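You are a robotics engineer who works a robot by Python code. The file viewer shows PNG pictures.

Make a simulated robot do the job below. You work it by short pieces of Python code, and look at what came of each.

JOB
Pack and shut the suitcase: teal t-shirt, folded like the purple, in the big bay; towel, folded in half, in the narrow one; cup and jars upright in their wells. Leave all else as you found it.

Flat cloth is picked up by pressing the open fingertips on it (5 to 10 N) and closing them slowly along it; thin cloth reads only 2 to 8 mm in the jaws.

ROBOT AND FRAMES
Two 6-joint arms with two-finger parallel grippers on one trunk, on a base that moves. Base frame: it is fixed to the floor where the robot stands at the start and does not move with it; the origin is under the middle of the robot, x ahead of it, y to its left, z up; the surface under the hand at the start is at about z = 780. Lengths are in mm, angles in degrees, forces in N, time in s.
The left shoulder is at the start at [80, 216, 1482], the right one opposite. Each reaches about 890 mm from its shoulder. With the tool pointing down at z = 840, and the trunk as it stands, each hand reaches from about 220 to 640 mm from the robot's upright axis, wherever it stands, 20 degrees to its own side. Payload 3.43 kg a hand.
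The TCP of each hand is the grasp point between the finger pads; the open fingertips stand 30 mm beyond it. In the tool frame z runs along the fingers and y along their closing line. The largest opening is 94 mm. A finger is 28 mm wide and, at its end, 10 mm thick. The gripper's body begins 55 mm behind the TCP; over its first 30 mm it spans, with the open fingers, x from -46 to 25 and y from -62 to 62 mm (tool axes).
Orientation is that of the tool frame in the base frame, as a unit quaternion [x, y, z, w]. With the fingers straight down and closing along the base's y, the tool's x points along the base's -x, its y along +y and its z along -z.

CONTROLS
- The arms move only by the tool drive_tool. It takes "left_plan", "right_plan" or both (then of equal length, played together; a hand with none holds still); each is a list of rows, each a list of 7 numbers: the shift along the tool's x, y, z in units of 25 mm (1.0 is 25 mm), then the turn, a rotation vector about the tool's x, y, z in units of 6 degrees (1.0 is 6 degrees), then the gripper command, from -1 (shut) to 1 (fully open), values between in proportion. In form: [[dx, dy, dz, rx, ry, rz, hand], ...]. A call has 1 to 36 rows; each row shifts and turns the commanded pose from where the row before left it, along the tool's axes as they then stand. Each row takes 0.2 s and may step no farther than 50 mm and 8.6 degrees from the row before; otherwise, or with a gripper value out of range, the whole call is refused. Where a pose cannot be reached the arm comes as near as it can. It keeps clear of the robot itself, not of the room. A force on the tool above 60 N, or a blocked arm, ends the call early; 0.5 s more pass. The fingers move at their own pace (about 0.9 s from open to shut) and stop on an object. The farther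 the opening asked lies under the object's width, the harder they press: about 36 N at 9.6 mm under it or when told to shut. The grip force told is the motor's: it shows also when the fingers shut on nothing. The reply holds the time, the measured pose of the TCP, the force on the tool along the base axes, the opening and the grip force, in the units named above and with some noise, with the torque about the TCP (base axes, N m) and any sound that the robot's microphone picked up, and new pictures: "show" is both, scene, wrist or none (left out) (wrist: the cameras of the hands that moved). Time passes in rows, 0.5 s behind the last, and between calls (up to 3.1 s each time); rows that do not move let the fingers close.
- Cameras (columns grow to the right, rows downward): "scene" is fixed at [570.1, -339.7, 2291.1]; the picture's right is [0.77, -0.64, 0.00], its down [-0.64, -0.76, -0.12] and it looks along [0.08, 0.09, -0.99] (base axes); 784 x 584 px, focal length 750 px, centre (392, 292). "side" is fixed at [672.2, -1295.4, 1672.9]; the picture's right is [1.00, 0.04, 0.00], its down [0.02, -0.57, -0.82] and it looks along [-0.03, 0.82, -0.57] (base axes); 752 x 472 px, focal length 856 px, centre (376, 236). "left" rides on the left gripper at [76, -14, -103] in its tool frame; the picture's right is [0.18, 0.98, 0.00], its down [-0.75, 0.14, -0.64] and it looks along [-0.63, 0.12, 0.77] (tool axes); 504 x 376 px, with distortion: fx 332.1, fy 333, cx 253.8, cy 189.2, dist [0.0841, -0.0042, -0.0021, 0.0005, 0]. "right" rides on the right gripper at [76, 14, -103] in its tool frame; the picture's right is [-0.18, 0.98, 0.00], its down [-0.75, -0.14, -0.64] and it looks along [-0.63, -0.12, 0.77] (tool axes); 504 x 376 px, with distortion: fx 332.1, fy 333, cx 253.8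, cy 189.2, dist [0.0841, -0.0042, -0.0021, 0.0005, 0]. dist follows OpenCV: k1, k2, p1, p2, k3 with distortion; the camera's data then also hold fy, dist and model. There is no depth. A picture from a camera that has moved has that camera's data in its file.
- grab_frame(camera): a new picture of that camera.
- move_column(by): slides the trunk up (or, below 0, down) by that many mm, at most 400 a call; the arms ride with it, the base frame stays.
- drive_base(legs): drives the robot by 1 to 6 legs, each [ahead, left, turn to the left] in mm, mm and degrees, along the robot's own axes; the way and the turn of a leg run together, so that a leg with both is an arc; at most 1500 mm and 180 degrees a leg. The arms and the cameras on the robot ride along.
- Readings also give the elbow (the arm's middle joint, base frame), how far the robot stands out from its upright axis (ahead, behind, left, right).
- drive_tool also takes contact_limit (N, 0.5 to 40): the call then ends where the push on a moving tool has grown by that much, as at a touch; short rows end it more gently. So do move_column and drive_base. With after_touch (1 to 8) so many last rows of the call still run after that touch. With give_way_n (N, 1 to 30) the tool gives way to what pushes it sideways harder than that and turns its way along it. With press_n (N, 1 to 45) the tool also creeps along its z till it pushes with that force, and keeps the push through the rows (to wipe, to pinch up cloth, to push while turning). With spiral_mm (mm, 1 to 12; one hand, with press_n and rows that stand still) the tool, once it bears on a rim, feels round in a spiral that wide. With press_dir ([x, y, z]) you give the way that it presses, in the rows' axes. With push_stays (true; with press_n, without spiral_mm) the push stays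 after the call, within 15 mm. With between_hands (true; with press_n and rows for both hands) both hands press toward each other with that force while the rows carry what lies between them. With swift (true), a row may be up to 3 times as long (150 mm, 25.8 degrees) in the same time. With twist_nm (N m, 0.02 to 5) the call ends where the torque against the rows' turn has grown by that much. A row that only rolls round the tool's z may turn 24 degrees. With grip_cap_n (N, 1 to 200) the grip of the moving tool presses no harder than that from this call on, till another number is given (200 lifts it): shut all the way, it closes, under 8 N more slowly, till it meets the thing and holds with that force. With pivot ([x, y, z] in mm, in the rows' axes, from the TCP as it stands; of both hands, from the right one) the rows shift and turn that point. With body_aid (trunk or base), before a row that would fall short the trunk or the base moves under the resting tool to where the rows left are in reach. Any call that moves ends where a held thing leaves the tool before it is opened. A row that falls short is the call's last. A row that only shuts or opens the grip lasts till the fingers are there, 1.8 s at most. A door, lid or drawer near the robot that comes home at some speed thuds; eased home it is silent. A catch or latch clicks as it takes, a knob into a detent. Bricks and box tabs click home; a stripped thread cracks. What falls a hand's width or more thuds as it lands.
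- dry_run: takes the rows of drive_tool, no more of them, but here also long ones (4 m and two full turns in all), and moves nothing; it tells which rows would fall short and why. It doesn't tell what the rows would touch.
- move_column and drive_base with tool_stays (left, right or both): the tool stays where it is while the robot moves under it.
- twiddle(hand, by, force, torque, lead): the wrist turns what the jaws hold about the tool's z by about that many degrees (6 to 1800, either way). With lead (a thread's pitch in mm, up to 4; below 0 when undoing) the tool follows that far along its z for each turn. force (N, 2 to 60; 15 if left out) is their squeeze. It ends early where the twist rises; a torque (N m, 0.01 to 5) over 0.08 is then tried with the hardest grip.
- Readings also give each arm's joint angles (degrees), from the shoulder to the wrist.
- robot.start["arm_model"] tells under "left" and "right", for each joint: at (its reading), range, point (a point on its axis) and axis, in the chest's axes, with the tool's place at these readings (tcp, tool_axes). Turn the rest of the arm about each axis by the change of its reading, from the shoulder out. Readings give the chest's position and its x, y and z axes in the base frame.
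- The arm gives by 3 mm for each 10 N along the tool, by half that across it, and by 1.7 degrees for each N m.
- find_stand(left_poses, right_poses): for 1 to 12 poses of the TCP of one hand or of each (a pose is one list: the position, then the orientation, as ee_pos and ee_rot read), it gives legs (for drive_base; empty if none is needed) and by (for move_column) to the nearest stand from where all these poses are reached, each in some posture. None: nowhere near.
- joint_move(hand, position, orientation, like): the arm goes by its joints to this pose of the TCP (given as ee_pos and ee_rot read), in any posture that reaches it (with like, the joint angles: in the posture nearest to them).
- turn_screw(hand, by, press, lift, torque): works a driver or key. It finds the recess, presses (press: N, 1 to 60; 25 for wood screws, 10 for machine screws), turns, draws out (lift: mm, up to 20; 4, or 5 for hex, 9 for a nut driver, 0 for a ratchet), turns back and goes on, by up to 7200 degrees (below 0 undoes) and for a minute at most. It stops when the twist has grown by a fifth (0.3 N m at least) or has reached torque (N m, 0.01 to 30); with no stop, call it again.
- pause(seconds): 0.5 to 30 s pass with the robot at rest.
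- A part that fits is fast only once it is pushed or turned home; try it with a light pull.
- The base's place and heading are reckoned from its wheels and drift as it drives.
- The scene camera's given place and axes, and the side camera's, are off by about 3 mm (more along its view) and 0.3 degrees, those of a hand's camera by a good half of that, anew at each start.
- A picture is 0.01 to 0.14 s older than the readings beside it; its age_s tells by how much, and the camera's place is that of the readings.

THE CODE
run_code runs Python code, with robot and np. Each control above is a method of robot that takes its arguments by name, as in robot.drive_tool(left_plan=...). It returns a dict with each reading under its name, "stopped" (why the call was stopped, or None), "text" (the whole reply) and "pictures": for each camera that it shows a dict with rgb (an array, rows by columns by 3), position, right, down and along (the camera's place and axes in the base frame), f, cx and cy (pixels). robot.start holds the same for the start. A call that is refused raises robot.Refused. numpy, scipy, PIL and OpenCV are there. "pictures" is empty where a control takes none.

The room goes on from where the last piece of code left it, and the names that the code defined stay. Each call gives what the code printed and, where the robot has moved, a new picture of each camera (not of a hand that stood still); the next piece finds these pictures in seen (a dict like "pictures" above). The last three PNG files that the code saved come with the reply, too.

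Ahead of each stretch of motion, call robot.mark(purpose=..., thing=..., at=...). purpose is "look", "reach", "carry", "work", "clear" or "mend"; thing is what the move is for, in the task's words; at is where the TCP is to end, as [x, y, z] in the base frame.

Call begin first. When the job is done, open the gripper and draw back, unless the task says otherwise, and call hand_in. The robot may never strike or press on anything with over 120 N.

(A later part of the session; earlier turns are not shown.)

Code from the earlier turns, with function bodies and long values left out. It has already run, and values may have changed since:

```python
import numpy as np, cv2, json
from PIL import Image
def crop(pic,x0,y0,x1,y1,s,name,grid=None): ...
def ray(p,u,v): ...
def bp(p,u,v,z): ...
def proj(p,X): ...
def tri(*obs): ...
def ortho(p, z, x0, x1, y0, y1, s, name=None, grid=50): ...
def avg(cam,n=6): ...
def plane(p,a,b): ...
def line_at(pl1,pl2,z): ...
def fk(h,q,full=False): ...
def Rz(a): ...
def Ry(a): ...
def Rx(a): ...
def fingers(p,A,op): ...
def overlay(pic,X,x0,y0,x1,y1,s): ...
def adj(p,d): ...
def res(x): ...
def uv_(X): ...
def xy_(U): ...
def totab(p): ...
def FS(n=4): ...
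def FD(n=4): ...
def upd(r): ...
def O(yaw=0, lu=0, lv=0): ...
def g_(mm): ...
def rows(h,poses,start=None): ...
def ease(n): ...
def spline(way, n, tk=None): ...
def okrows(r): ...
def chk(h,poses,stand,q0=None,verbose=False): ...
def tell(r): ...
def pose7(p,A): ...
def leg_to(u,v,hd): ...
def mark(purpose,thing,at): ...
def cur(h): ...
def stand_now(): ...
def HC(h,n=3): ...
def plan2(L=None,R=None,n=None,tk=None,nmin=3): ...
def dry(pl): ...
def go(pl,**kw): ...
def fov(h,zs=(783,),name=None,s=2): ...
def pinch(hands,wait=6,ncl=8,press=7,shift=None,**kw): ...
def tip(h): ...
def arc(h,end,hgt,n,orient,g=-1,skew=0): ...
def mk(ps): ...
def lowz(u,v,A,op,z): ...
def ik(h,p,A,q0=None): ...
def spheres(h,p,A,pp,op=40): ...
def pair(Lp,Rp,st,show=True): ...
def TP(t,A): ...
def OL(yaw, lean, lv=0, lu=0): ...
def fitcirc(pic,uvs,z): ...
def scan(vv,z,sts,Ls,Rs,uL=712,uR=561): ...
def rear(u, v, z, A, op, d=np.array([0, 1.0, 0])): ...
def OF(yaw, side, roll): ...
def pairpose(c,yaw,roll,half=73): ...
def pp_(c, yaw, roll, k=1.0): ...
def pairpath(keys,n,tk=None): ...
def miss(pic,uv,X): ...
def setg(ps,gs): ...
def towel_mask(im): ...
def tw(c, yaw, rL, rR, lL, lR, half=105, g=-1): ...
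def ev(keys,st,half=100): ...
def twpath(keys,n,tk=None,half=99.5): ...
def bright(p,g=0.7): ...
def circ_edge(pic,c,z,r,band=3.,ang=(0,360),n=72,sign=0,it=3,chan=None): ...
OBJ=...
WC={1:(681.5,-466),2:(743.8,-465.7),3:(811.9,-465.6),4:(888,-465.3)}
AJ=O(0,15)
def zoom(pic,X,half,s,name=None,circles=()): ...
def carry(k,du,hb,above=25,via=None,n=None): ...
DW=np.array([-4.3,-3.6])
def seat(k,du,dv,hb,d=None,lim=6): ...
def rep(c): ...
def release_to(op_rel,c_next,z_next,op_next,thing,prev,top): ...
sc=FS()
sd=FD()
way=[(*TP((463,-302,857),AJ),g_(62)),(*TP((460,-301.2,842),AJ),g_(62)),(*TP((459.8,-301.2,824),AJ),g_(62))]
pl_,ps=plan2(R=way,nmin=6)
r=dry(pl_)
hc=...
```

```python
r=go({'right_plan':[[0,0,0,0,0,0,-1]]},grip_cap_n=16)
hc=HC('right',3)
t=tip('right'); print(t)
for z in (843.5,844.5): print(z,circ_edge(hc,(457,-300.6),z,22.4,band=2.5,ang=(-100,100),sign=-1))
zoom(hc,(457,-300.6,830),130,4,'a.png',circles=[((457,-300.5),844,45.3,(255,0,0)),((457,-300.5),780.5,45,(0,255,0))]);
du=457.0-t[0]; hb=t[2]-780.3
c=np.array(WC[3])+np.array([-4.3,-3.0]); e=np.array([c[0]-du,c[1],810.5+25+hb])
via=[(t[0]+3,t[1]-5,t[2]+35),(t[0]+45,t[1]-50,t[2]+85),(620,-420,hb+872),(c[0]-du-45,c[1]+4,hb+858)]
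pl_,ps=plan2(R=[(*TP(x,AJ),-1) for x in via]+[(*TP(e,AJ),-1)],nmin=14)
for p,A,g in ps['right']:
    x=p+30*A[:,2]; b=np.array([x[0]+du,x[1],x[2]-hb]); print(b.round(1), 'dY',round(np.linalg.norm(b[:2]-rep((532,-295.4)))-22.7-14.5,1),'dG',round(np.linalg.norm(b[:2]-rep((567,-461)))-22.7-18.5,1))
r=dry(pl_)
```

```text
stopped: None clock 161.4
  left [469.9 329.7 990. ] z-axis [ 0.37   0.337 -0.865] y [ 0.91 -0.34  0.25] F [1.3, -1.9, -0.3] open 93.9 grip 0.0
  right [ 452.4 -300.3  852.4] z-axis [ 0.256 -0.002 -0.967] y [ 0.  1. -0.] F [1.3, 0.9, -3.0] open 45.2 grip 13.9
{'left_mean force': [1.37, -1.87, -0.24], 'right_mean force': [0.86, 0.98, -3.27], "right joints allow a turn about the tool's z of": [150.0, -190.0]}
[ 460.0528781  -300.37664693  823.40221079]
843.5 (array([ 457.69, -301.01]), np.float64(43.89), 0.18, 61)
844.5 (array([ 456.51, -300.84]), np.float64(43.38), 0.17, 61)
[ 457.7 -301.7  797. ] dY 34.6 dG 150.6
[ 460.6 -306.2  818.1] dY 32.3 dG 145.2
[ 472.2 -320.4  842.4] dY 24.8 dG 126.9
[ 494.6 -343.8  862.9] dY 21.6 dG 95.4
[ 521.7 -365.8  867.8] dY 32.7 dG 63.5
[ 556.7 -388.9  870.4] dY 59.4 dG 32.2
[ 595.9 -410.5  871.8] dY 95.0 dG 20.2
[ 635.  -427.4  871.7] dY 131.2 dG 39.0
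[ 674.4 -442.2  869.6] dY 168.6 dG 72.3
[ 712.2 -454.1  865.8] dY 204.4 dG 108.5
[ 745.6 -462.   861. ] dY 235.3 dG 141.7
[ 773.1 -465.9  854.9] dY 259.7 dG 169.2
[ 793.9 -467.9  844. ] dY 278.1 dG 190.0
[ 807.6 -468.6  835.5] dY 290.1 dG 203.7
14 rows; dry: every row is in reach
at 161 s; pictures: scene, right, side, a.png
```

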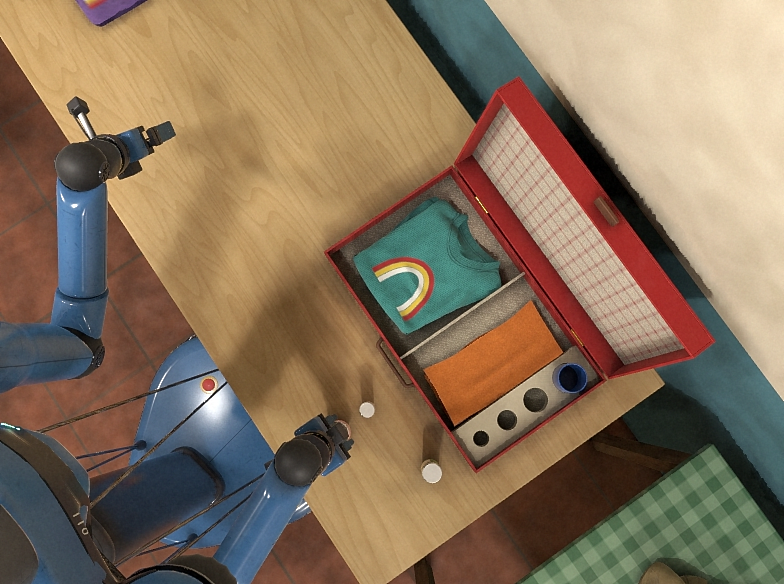

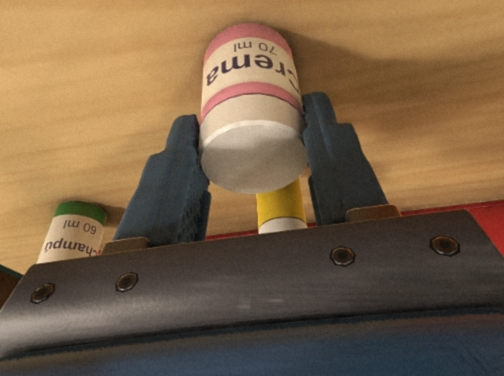

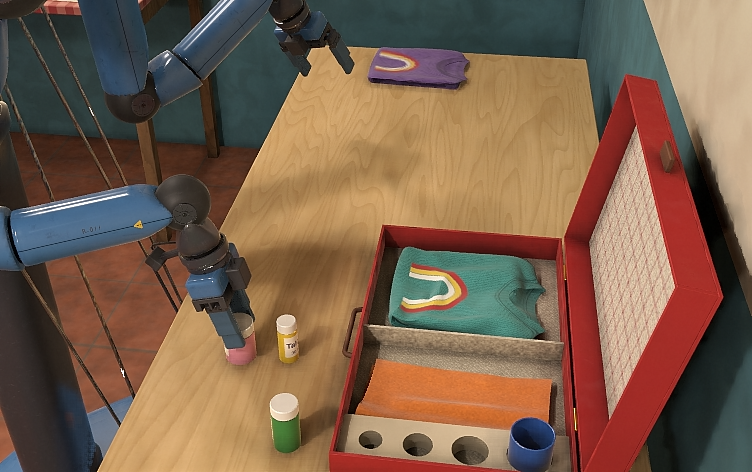

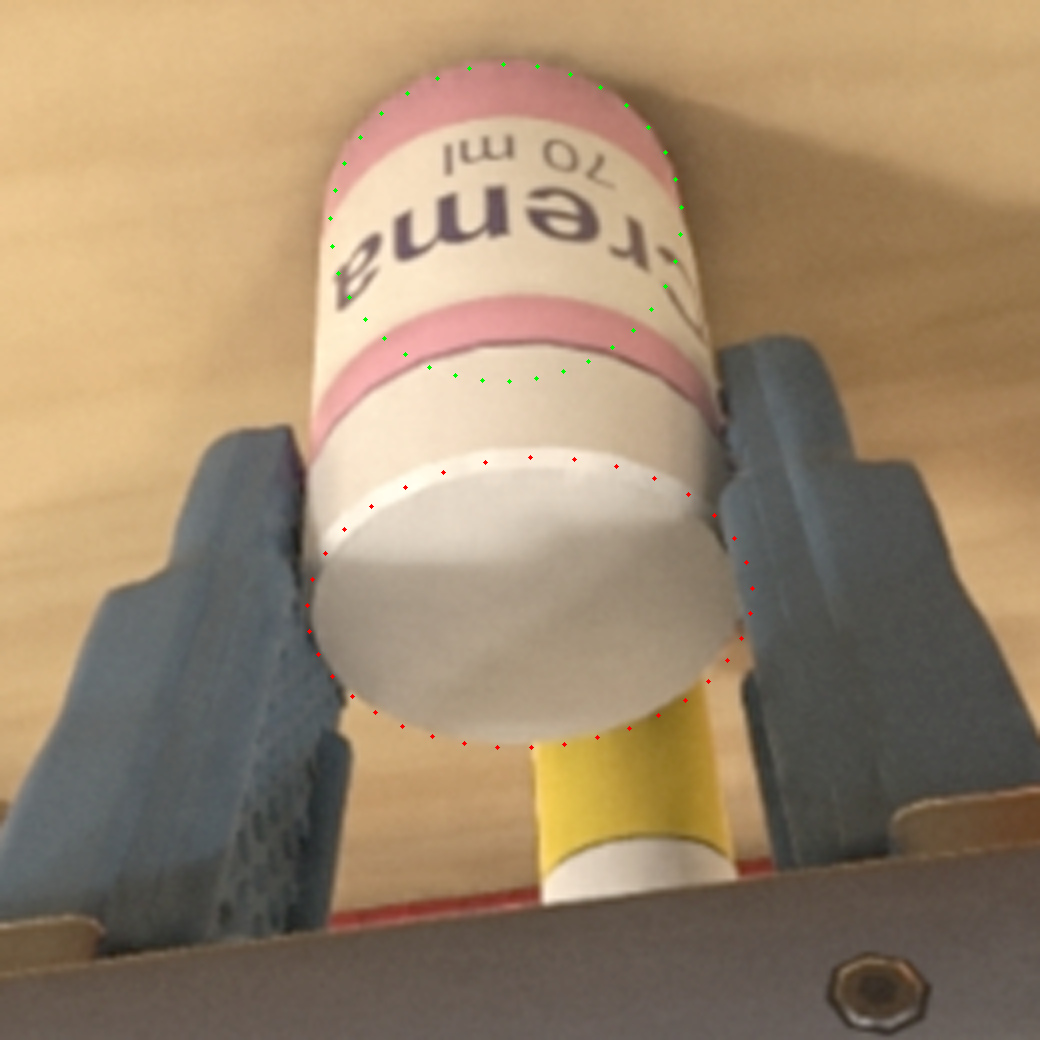

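```python
du=456.5-t[0]; DW=np.array([-4.3,-3.0])
mark('carry','pink jar',(803,-469,856))
via=[(t[0]+3,t[1]-5,t[2]+35),(t[0]+45,t[1]-50,t[2]+87),(620,-420,hb+874),(c[0]-du-45,c[1]+4,hb+858)]
carry(3,du,hb,above=25,via=via)
hc=HC('right',3); sd=FD(); t=tip('right'); print(t, 'jar',t[0]+du,t[1])
cw=np.array(WC[3])+DW
print('well',cw,circ_edge(hc,cw,810.5,24,band=3,sign=1))
ortho(hc,810.5,700,860,-530,-400,6,'a.png',grid=10)
zoom(sd,(812,-465,830),60,8,'b.png',circles=[(WC[3],810.5,48,(0,255,0)),(WC[3],t[2]-hb,45,(255,0,0)),(WC[3],t[2]-hb+64,45,(255,0,0))]);
```

```text
14 rows; dry: every row is in reach
stopped: None clock 164.6
  left [470.2 329.7 989.7] z-axis [ 0.37   0.337 -0.865] y [ 0.91 -0.34  0.25] F [1.3, -1.9, -0.3] open 93.9 grip 0.1
  right [ 804.8 -467.3  907.6] z-axis [ 0.258  0.001 -0.966] y [-0.  1.  0.] F [-0.3, 1.3, -2.4] open 45.2 grip 13.1
{"right joints allow a turn about the tool's z of": [180.0, -160.0]}
[ 812.58659377 -467.30765856  878.61683111] jar 809.0337156665541 -467.3076585620169
well [ 807.6 -468.6] (array([ 808.09, -468.57]), np.float64(48.12), 0.17, 39)
at 165 s; pictures: scene, right, side, a.png, b.png
```

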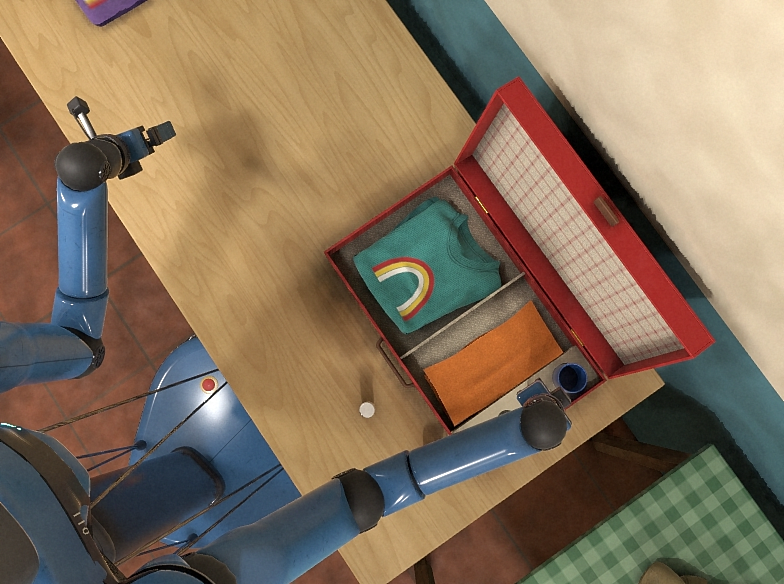

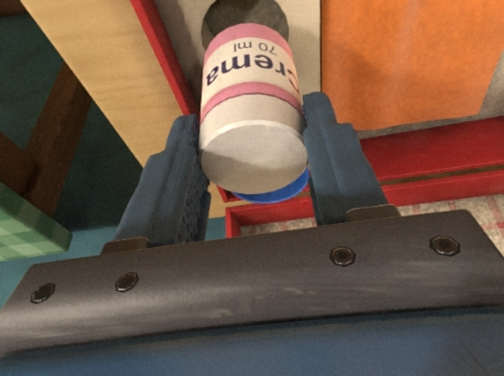

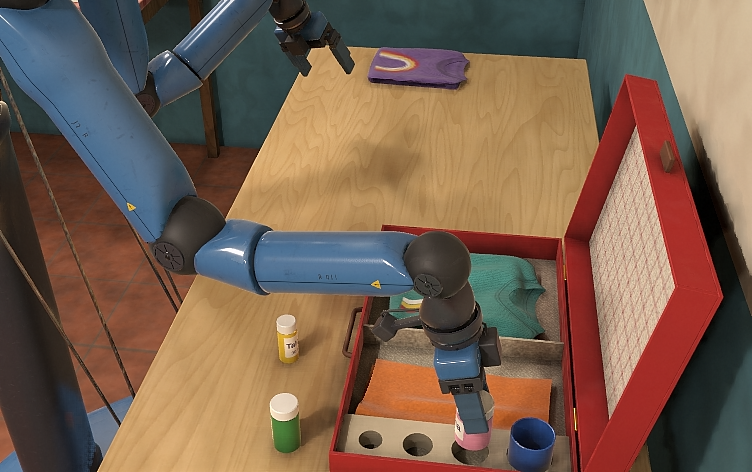

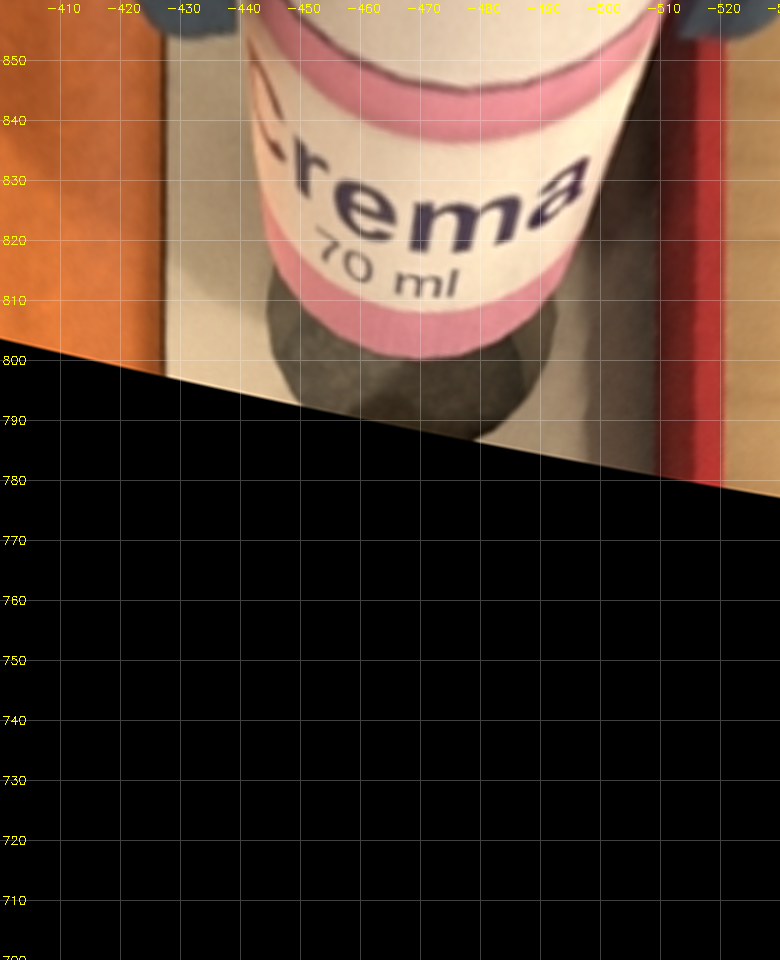

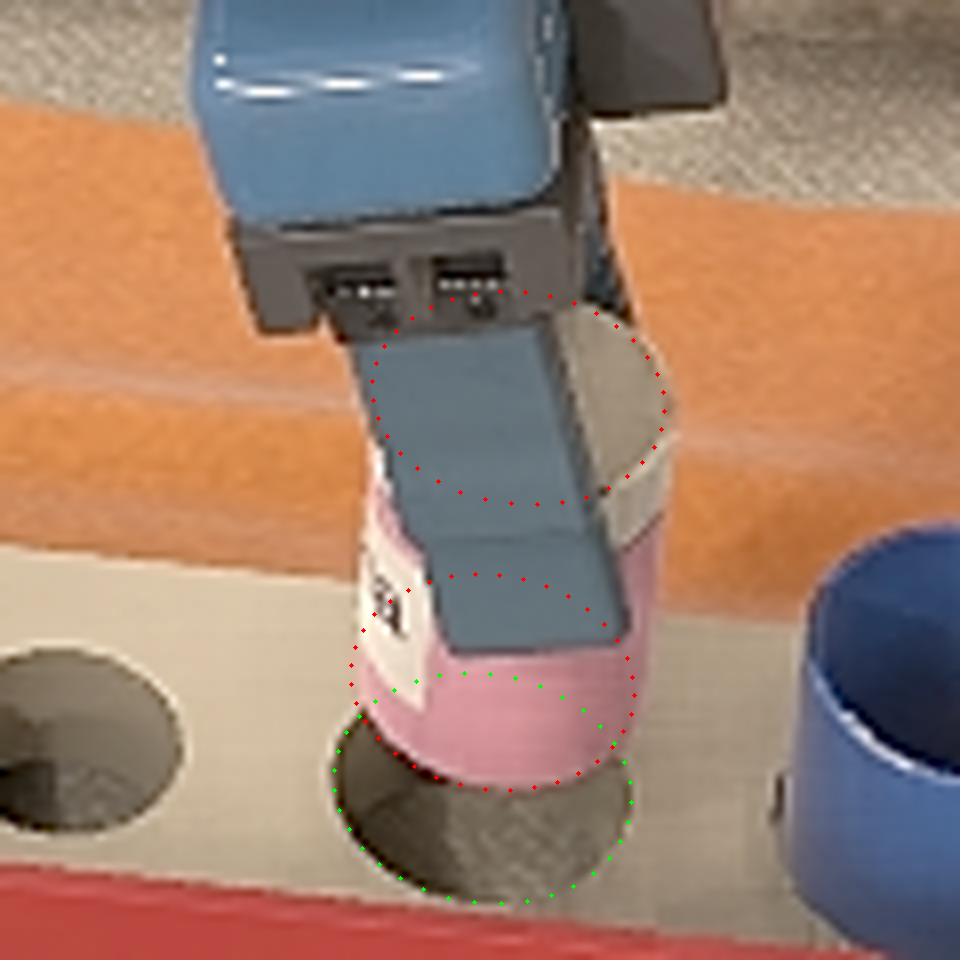

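```python
mark('carry','pink jar',(804,-469,857))
r=seat(3,du,-0.2,hb,d=np.array([-4.0,-3.0]),lim=6)
hc=HC('right',3); sd=FD(); t=tip('right')
zoom(sd,(812,-465,830),60,8,'b.png',circles=[(WC[3],810.5,48,(0,255,0)),(WC[3],t[2]-hb+64,45,(255,0,0))]);
```

```text
stopped: None clock 165.5
  left [470.  329.7 989.8] z-axis [ 0.37   0.337 -0.865] y [ 0.91 -0.34  0.25] F [1.5, -1.9, -0.3] open 93.9 grip 0.0
  right [ 803.7 -468.9  887. ] z-axis [ 0.258  0.001 -0.966] y [-0.  1.  0.] F [2.2, 1.7, -0.5] open 45.2 grip 13.6
{"right joints allow a turn about the tool's z of": [180.0, -160.0]}
stopped: None clock 167.2
  left [469.6 329.9 989.9] z-axis [ 0.372  0.336 -0.865] y [ 0.9  -0.34  0.26] F [1.3, -1.9, -0.3] open 93.9 grip 0.1
  right [ 804.  -467.8  857.2] z-axis [ 0.26   0.001 -0.966] y [-0.  1.  0.] F [-0.6, -0.3, 1.2] open 45.2 grip 13.2
{"right joints allow a turn about the tool's z of": [180.0, -160.0]}
bottom at 785.1 [ 811.8 -467.8  828.2]
at 167 s; pictures: scene, right, side, b.png
```

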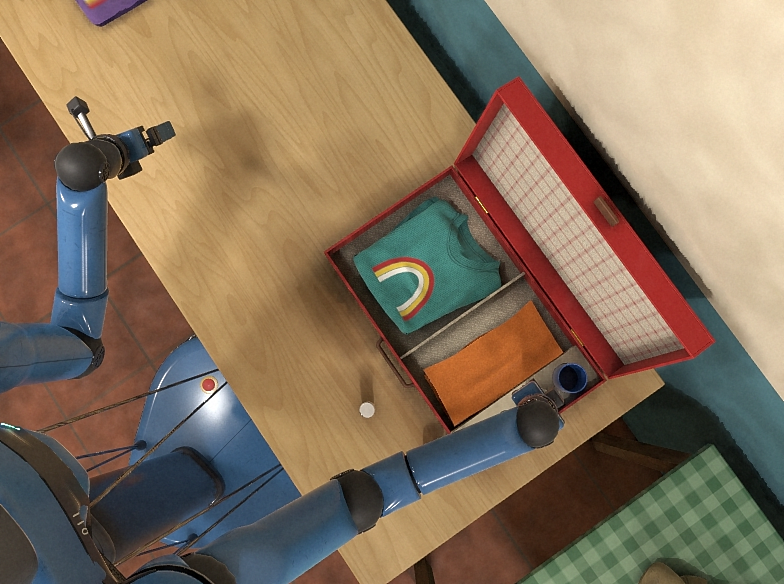

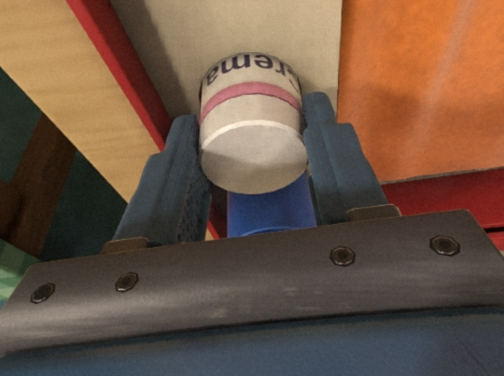

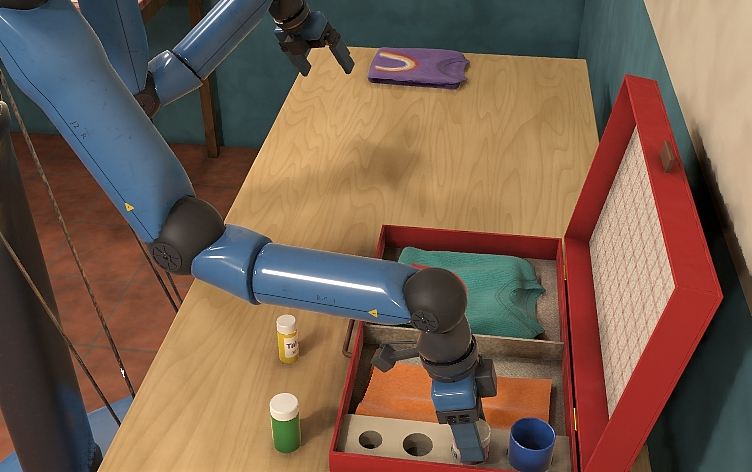

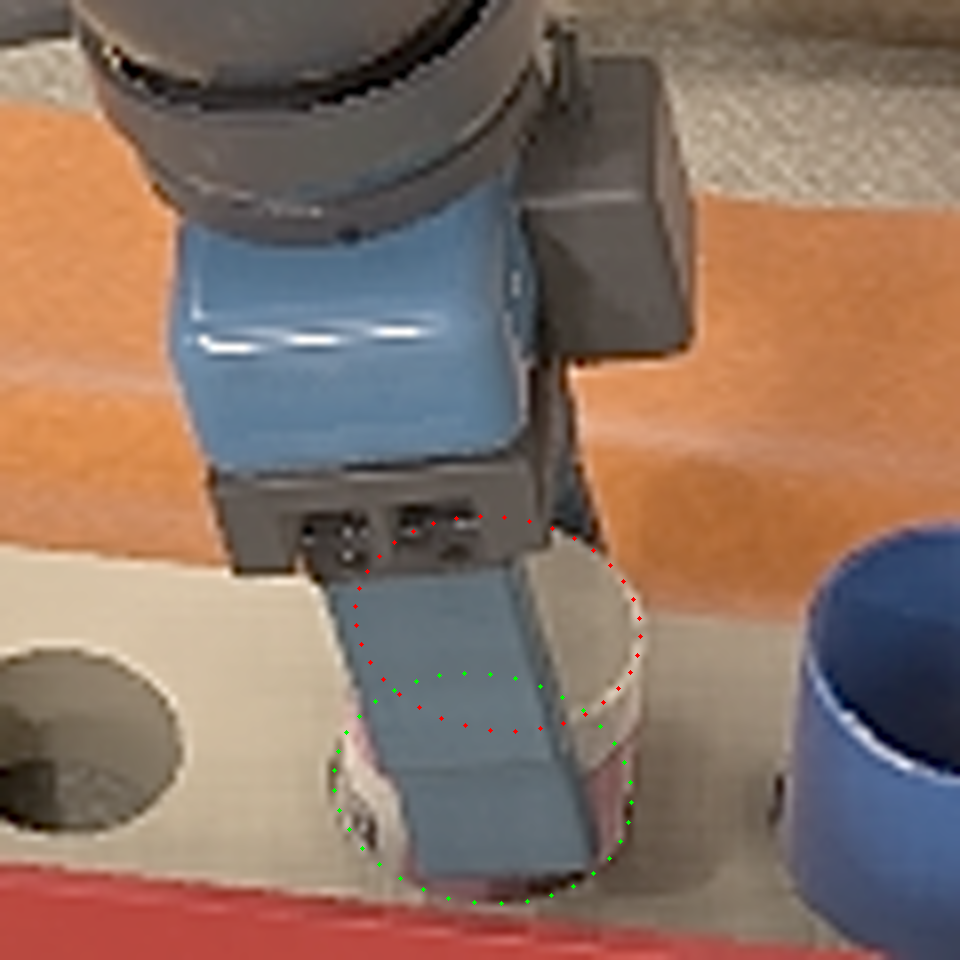

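```python
sd=FD()
print('green side',circ_edge(sd,(567,-461),857.5,18,band=3,ang=(0,180),sign=-1))
cG=rep((567,-461)); print(cG)
release_to(55,cG,878,56,'green jar','pink jar',849.5)
hc=HC('right',3); print(tip('right'))
for z in (856.5,857.5): print(z,circ_edge(hc,cG,z,18,band=3,ang=(-100,100),sign=-1))
zoom(hc,(*cG,840),130,4,'a.png',circles=[(cG,857.5,36,(255,0,0)),(cG,780.5,36,(0,255,0))]);
sd=FD();zoom(sd,(812,-465,830),60,8,'b.png',circles=[(WC[3],810.5,48,(0,255,0)),(WC[3],849,45,(255,0,0))]);
```

```text
green side (array([ 567.04, -462.06]), np.float64(36.48), 0.17, 72)
[ 562.7424 -462.131 ]
stopped: None clock 168.0
  left [470.1 329.7 989.7] z-axis [ 0.37   0.337 -0.865] y [ 0.91 -0.34  0.25] F [1.4, -1.8, -0.3] open 93.9 grip 0.1
  right [ 803.6 -467.3  854.6] z-axis [ 0.26   0.001 -0.966] y [-0.  1.  0.] F [0.7, -0.2, -0.8] open 55.5 grip 0.0
{'left_mean force': [1.34, -1.89, -0.31], 'right_mean force': [0.33, -0.75, 0.53], "right joints allow a turn about the tool's z of": [180.0, -160.0]}
14 rows; dry: every row is in reach
stopped: None clock 171.2
  left [469.7 329.8 989.9] z-axis [ 0.37   0.337 -0.865] y [ 0.91 -0.34  0.25] F [1.3, -1.8, -0.3] open 93.9 grip 0.0
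  right [ 557.3 -462.9  907.4] z-axis [ 0.262  0.001 -0.965] y [-0.  1.  0.] F [3.0, 1.1, -0.7] open 55.5 grip 0.1
{"right joints allow a turn about the tool's z of": [190.0, -150.0]}
[ 565.18405782 -462.83394171  878.44774249]
856.5 (array([ 562.85, -461.39]), np.float64(36.41), 0.08, 72)
857.5 (array([ 562.04, -461.29]), np.float64(36.12), 0.08, 72)
at 171 s; pictures: scene, right, side, a.png, b.png
```

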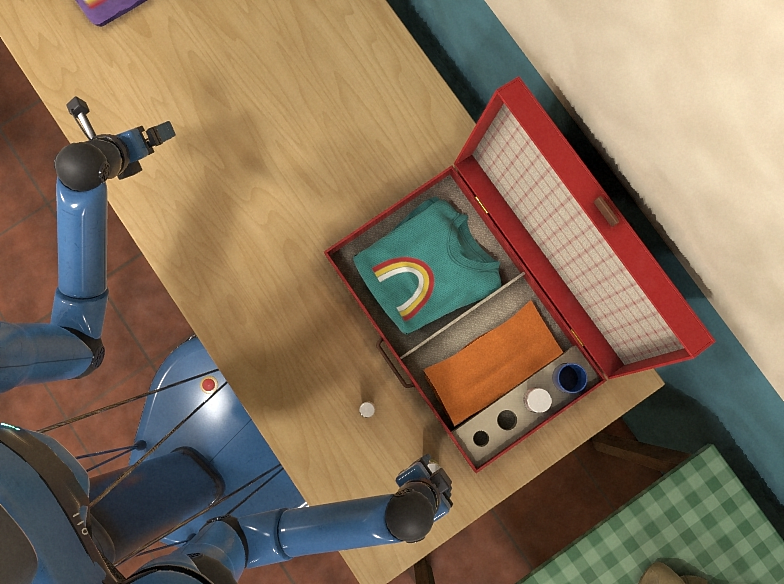

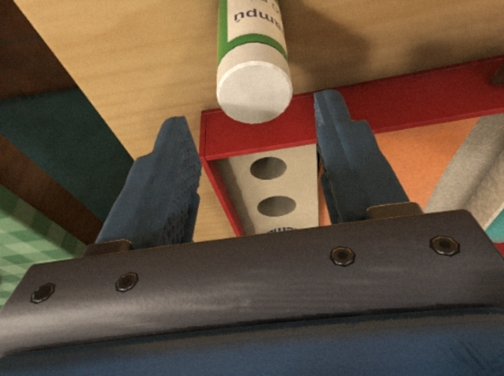

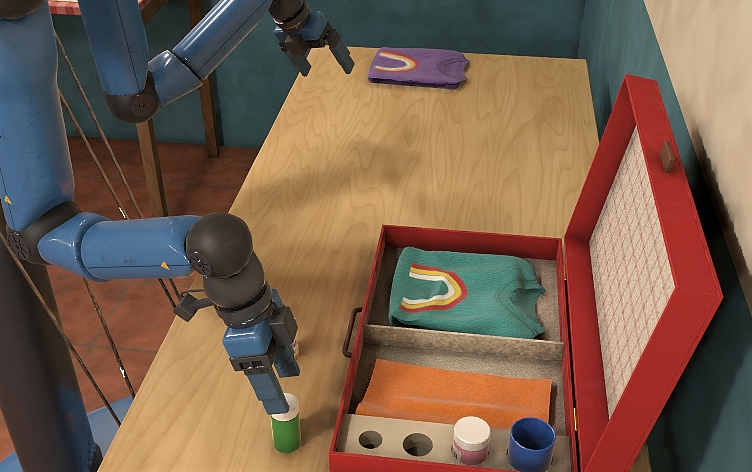

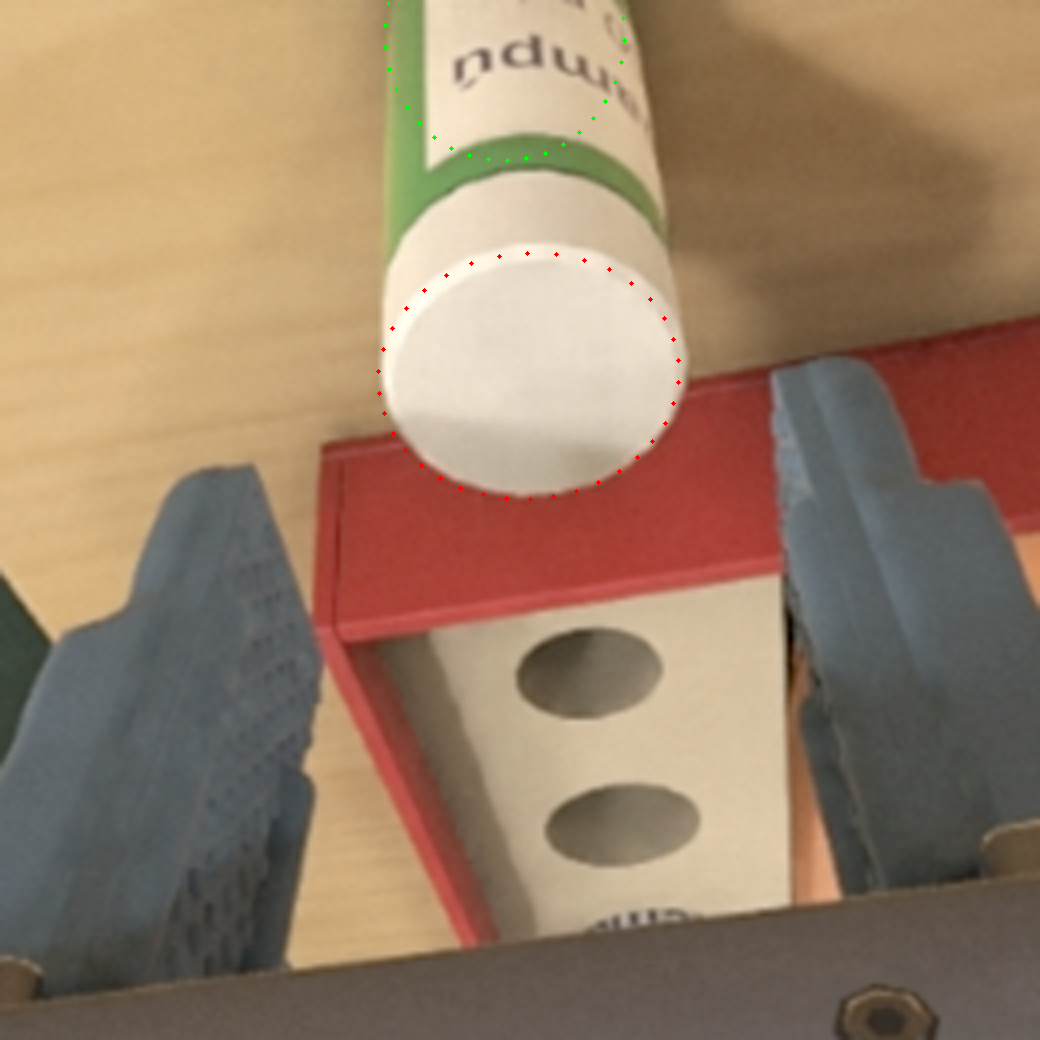

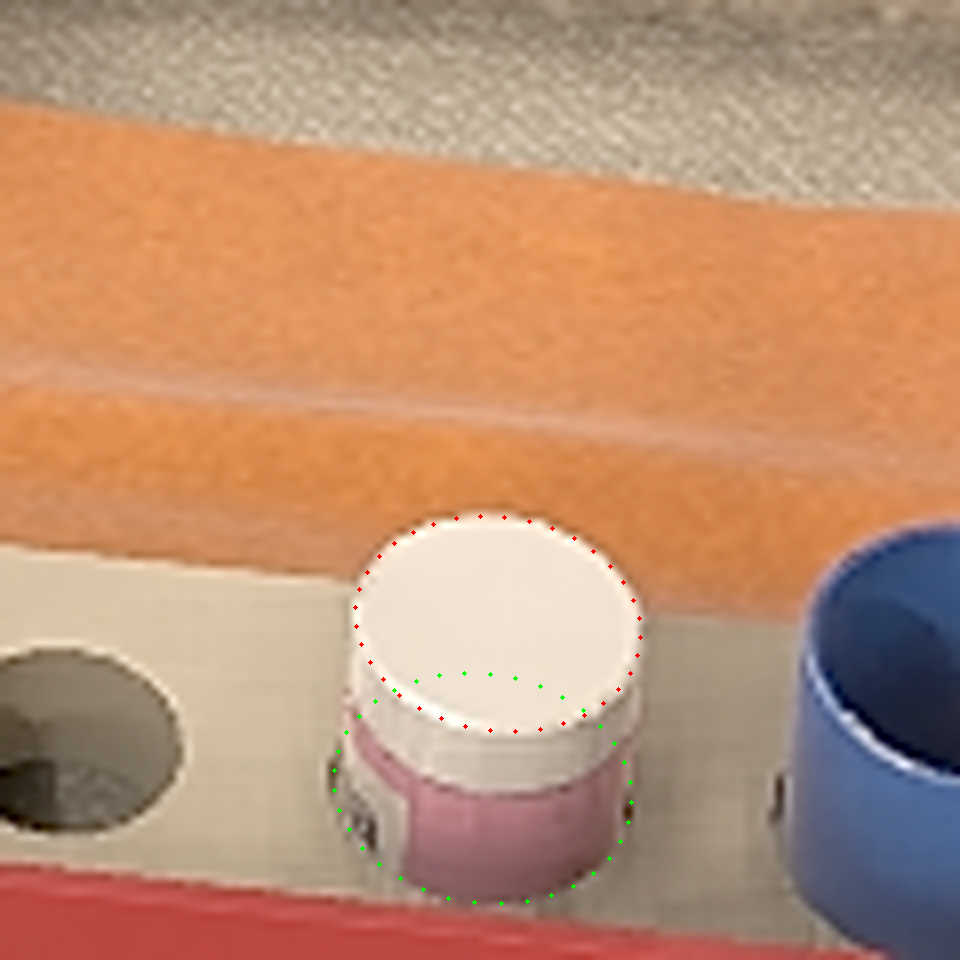

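```python
for k,d in ((1,31),(2,39)): print(k,np.array(WC[k])+(-4.3,-2.3),circ_edge(hc,np.array(WC[k])+(-4.3,-2.3),810.5,d/2,band=4,sign=1))
cG=np.array([562.3,-461.3])
mark('reach','green jar',(557,-461,859))
pl_,ps=plan2(R=[(*TP((565.3,-461.3,860),AJ),g_(56)),(*TP((565.3,-461.3,830),AJ),g_(52))],nmin=5)
go(pl_)
print(tip('right'))
r=go({'right_plan':[[0,0,0,0,0,0,-1]]},grip_cap_n=16)
hc=HC('right',3); t=tip('right'); print(t)
for z in (856.5,857.5): print(z,circ_edge(hc,cG,z,18,band=2.5,ang=(-70,70),sign=-1))
zoom(hc,(*cG,830),140,4,'a.png',circles=[(cG,857.5,36,(255,0,0)),(cG,780.5,36,(0,255,0))]);
```

```text
1 [ 677.2 -468.3] (array([ 677.9 , -468.17]), np.float64(30.88), 0.11, 72)
2 [ 739.5 -468. ] (array([ 739.81, -468.6 ]), np.float64(38.76), 0.18, 72)
stopped: None clock 172.6
  left [469.9 329.8 989.9] z-axis [ 0.37   0.337 -0.865] y [ 0.91 -0.34  0.25] F [1.3, -1.8, -0.3] open 93.9 grip 0.0
  right [ 558.1 -461.5  858.7] z-axis [ 0.258  0.001 -0.966] y [-0.  1.  0.] F [-0.2, 0.2, -2.0] open 52.4 grip 0.1
{"right joints allow a turn about the tool's z of": [190.0, -150.0]}
[ 565.83815207 -461.45816974  829.71683111]
stopped: None clock 174.2
  left [469.8 329.8 989.9] z-axis [ 0.37   0.337 -0.865] y [ 0.91 -0.34  0.25] F [1.3, -1.8, -0.4] open 93.9 grip 0.1
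  right [ 557.9 -461.9  858.7] z-axis [ 0.258  0.001 -0.966] y [-0.  1.  0.] F [0.0, 0.3, -1.5] open 36.1 grip 14.0
{'left_mean force': [1.34, -1.83, -0.35], 'right_mean force': [-0.33, -0.09, -2.26], "right joints allow a turn about the tool's z of": [190.0, -150.0]}
[ 565.67813975 -461.87577728  829.71683111]
856.5 (array([ 562.63, -462.53]), np.float64(35.37), 0.16, 72)
857.5 (array([ 561.36, -462.35]), np.float64(34.91), 0.15, 72)
at 174 s; pictures: scene, right, side, a.png
```

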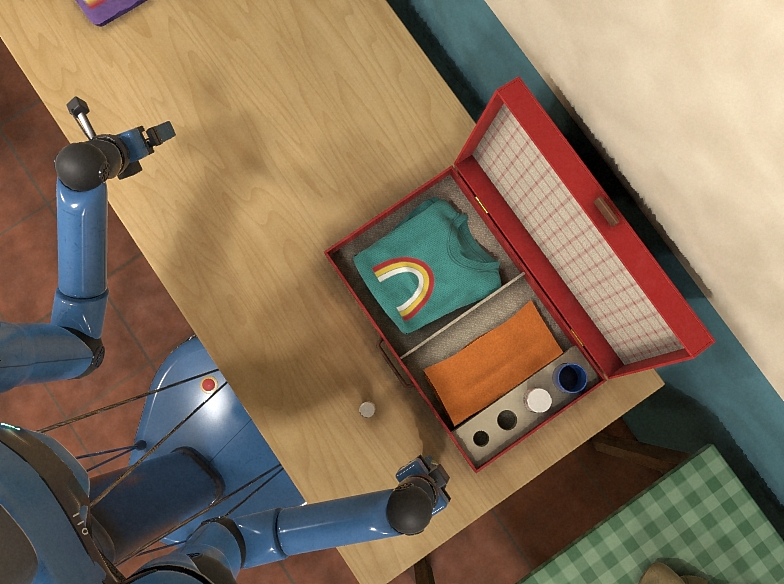

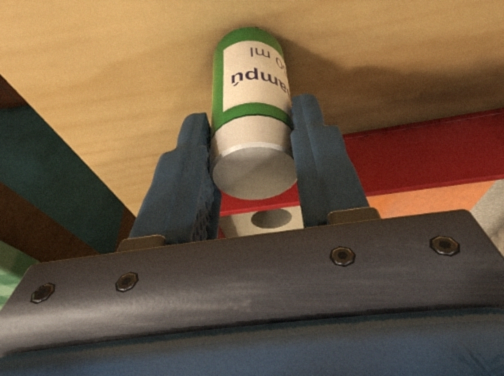

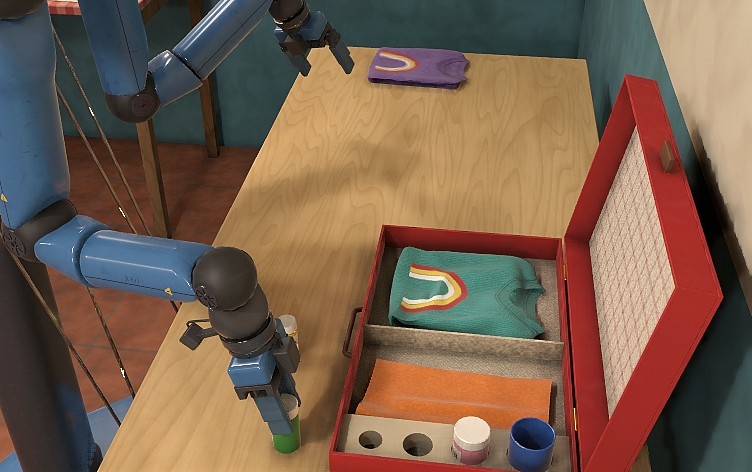

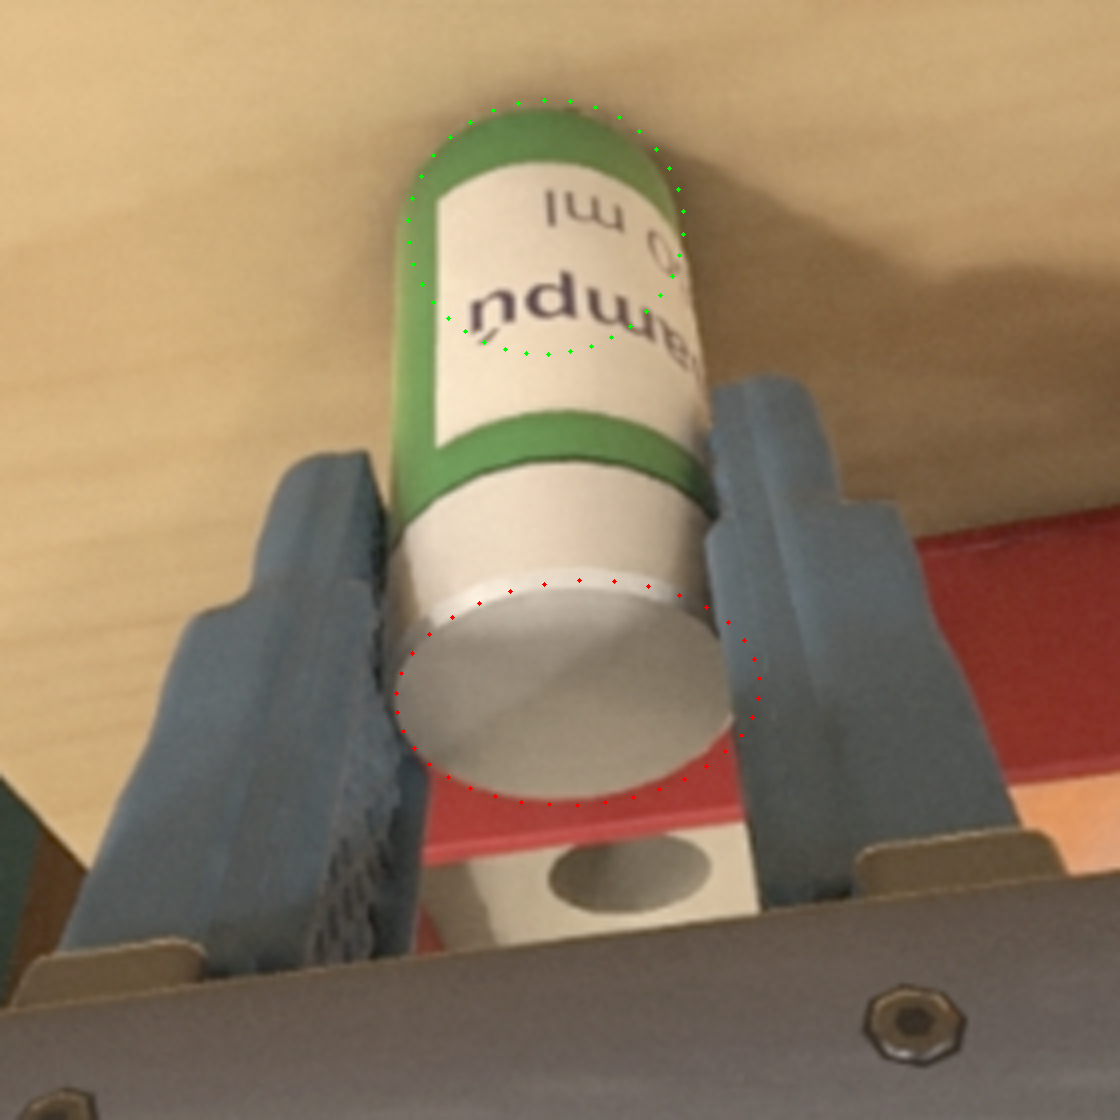

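```python
du=-3.1; hb=t[2]-780.3; DW=np.array([-4.0,-2.8]); c=np.array(WC[2])+DW
via=[(t[0]+3,t[1],t[2]+35),(t[0]+35,t[1]-1,hb+852),(670,-466,hb+858),(c[0]-du-22,c[1],hb+850)]
e=np.array([c[0]-du,c[1],810.5+25+hb])
pl_,ps=plan2(R=[(*TP(x,AJ),-1) for x in via]+[(*TP(e,AJ),-1)],n=10)
for p,A,g in ps['right']:
    x=p+30*A[:,2]; print(np.array([x[0]+du,x[1],x[2]-hb]).round(1))
mark('carry','green jar',(735,-468,863))
carry(2,du,hb,above=25,via=via,n=10)
hc=HC('right',3); sd=FD(); t=tip('right'); print(t, 'jar',t[0]+du,t[1])
print('well',c,circ_edge(hc,c,810.5,19.5,band=2.5,ang=(90,270),sign=1))
ortho(hc,810.5,700,800,-520,-410,7,'a.png',grid=10)
zoom(sd,(744,-465,840),60,8,'b.png',circles=[(WC[2],810.5,39,(0,255,0)),(WC[2],t[2]-hb,36,(255,0,0)),(WC[2],t[2]-hb+77,36,(255,0,0))]);
```

```text
[ 563.  -461.9  793.5]
[ 565.1 -461.9  812.4]
[ 575.7 -462.1  835.5]
[ 598.8 -462.9  852.2]
[ 627.3 -464.1  856.1]
[ 659.4 -465.6  857.9]
[ 688.3 -467.3  856.4]
[ 712.8 -468.4  851.4]
[ 729.9 -468.5  843.6]
[ 739.8 -468.5  835.5]
10 rows; dry: every row is in reach
stopped: None clock 176.7
  left [470.1 329.7 989.8] z-axis [ 0.37   0.337 -0.865] y [ 0.91 -0.34  0.25] F [1.3, -1.8, -0.3] open 93.9 grip 0.0
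  right [ 735.2 -468.4  913.9] z-axis [ 0.258  0.001 -0.966] y [-0.  1.  0.] F [-0.5, 0.5, -2.8] open 36.1 grip 13.5
{"right joints allow a turn about the tool's z of": [180.0, -150.0]}
[ 742.96158968 -468.40711563  884.91683111] jar 739.8615896789076 -468.40711562540554
well [ 739.8 -468.5] (array([ 740.27, -468.39]), np.float64(39.33), 0.08, 42)
at 177 s; pictures: scene, right, side, a.png, b.png
```

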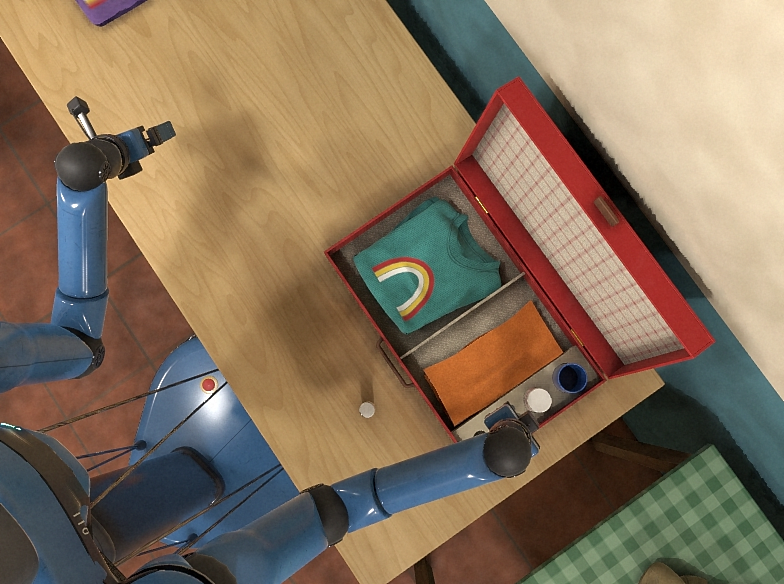

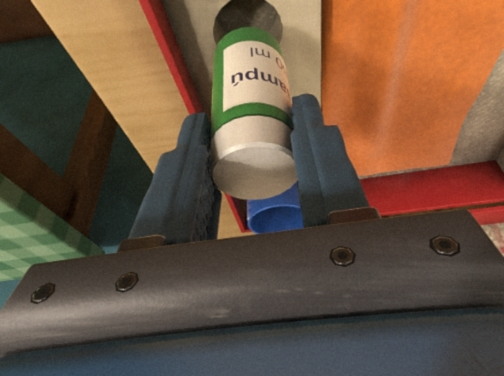

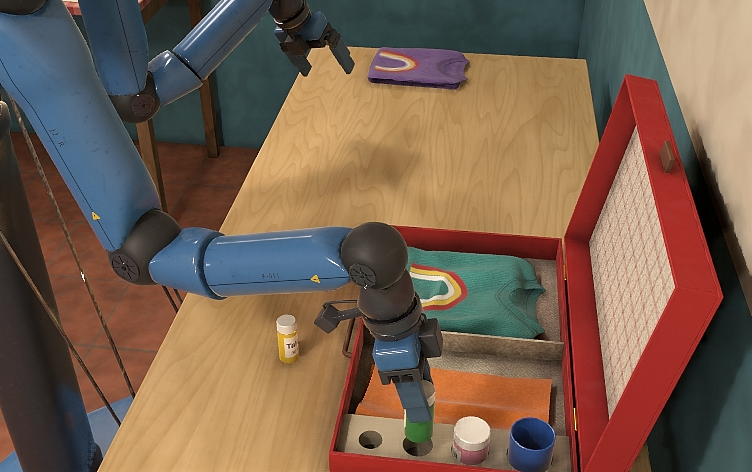

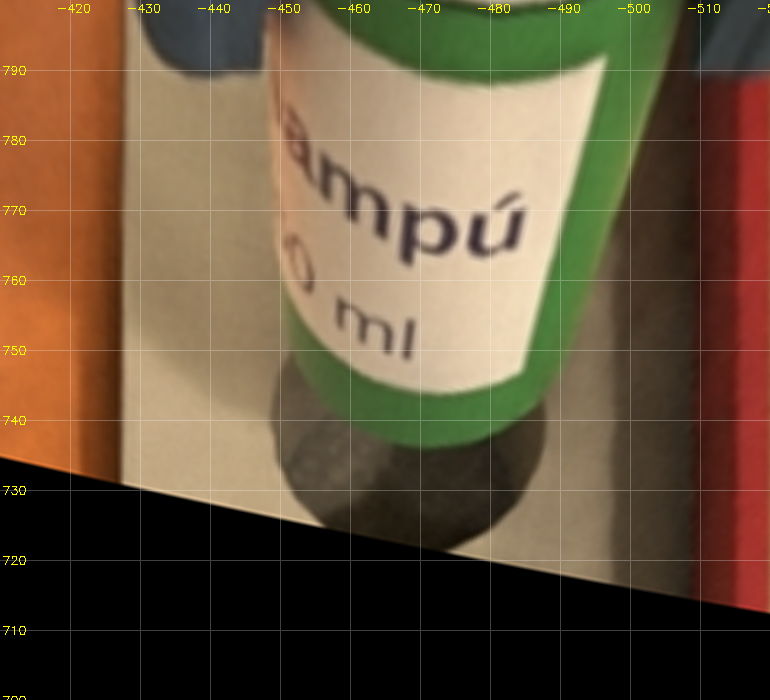

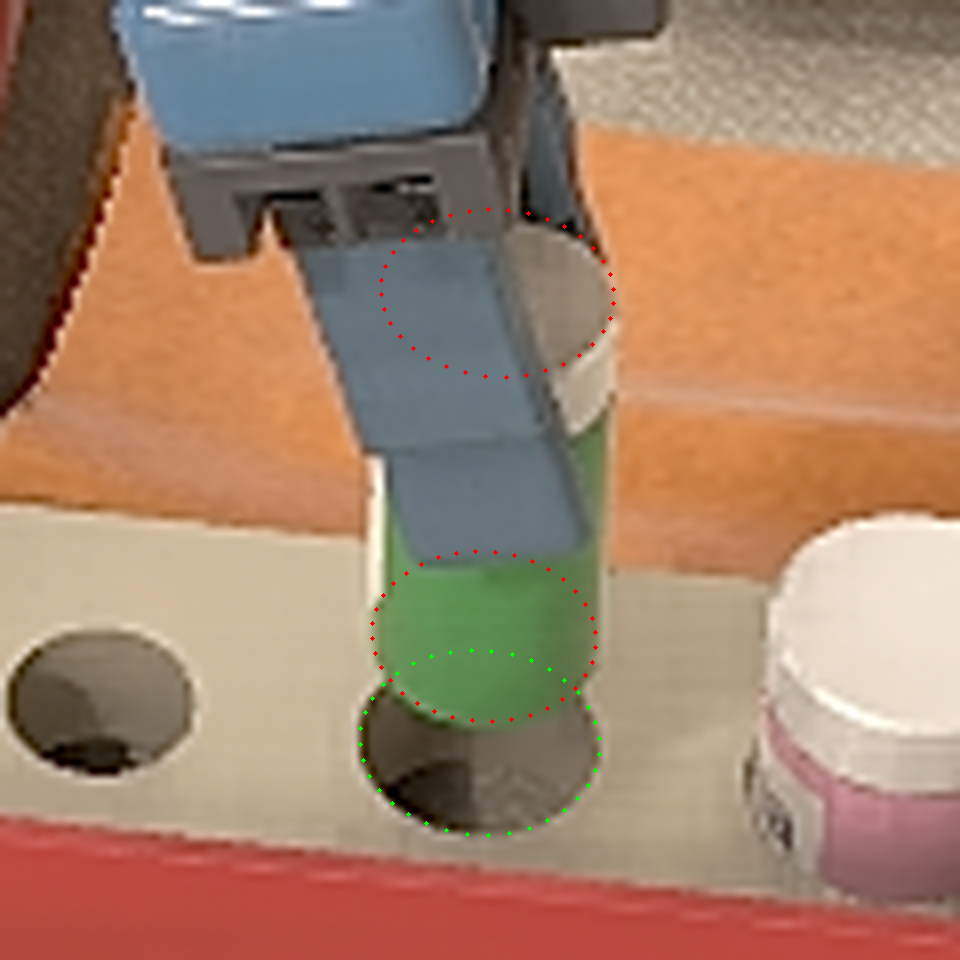

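```python
mark('carry','green jar',(735,-468,863))
r=seat(2,du,-0.4,hb,d=np.array([-4.0,-2.7]),lim=6)
sd=FD(); t=tip('right')
zoom(sd,(744,-465,830),60,8,'b.png',circles=[(WC[2],810.5,39,(0,255,0)),(WC[2],t[2]-hb+77,36,(255,0,0))]);
sc=FS()
print('yellow',circ_edge(sc,(532,-295.4),852.5,14.2,band=3,sign=-1), circ_edge(sd,(532,-295.4),852.5,14.2,band=3,ang=(0,180),sign=-1))
```

```text
stopped: None clock 177.6
  left [470.  329.7 989.8] z-axis [ 0.37   0.337 -0.865] y [ 0.91 -0.34  0.25] F [1.4, -1.9, -0.4] open 93.9 grip 0.1
  right [ 735.1 -468.   893.8] z-axis [ 0.258  0.001 -0.966] y [-0.  1.  0.] F [-0.3, 1.3, -2.2] open 36.1 grip 13.3
{"right joints allow a turn about the tool's z of": [180.0, -150.0]}
stopped: stopped in row 7 (right hand): the force on the tool changed by as much as was asked; the commanded pose now lies on the row's line, as far along as the tool got clock 179.8
  left [470.1 329.6 989.8] z-axis [ 0.37   0.337 -0.865] y [ 0.91 -0.34  0.25] F [1.2, -1.5, -0.1] open 93.9 grip 0.0
  right [ 735.7 -468.3  863.7] z-axis [ 0.258  0.001 -0.966] y [-0.  1.  0.] F [0.1, -1.4, -2.0] open 36.1 grip 14.1
{"right joints allow a turn about the tool's z of": [180.0, -150.0], 'stopped in row 7 (right hand)': "the force on the tool changed by as much as was asked; the commanded pose now lies on the row's line, as far along as the tool got"}
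bottom at 785.3 [ 743.4 -468.3  834.7]
yellow (array([ 532.92, -295.38]), np.float64(29.06), 0.64, 72) (array([ 531.34, -293.69]), np.float64(25.55), 0.23, 72)
at 180 s; pictures: scene, right, side, b.png
```

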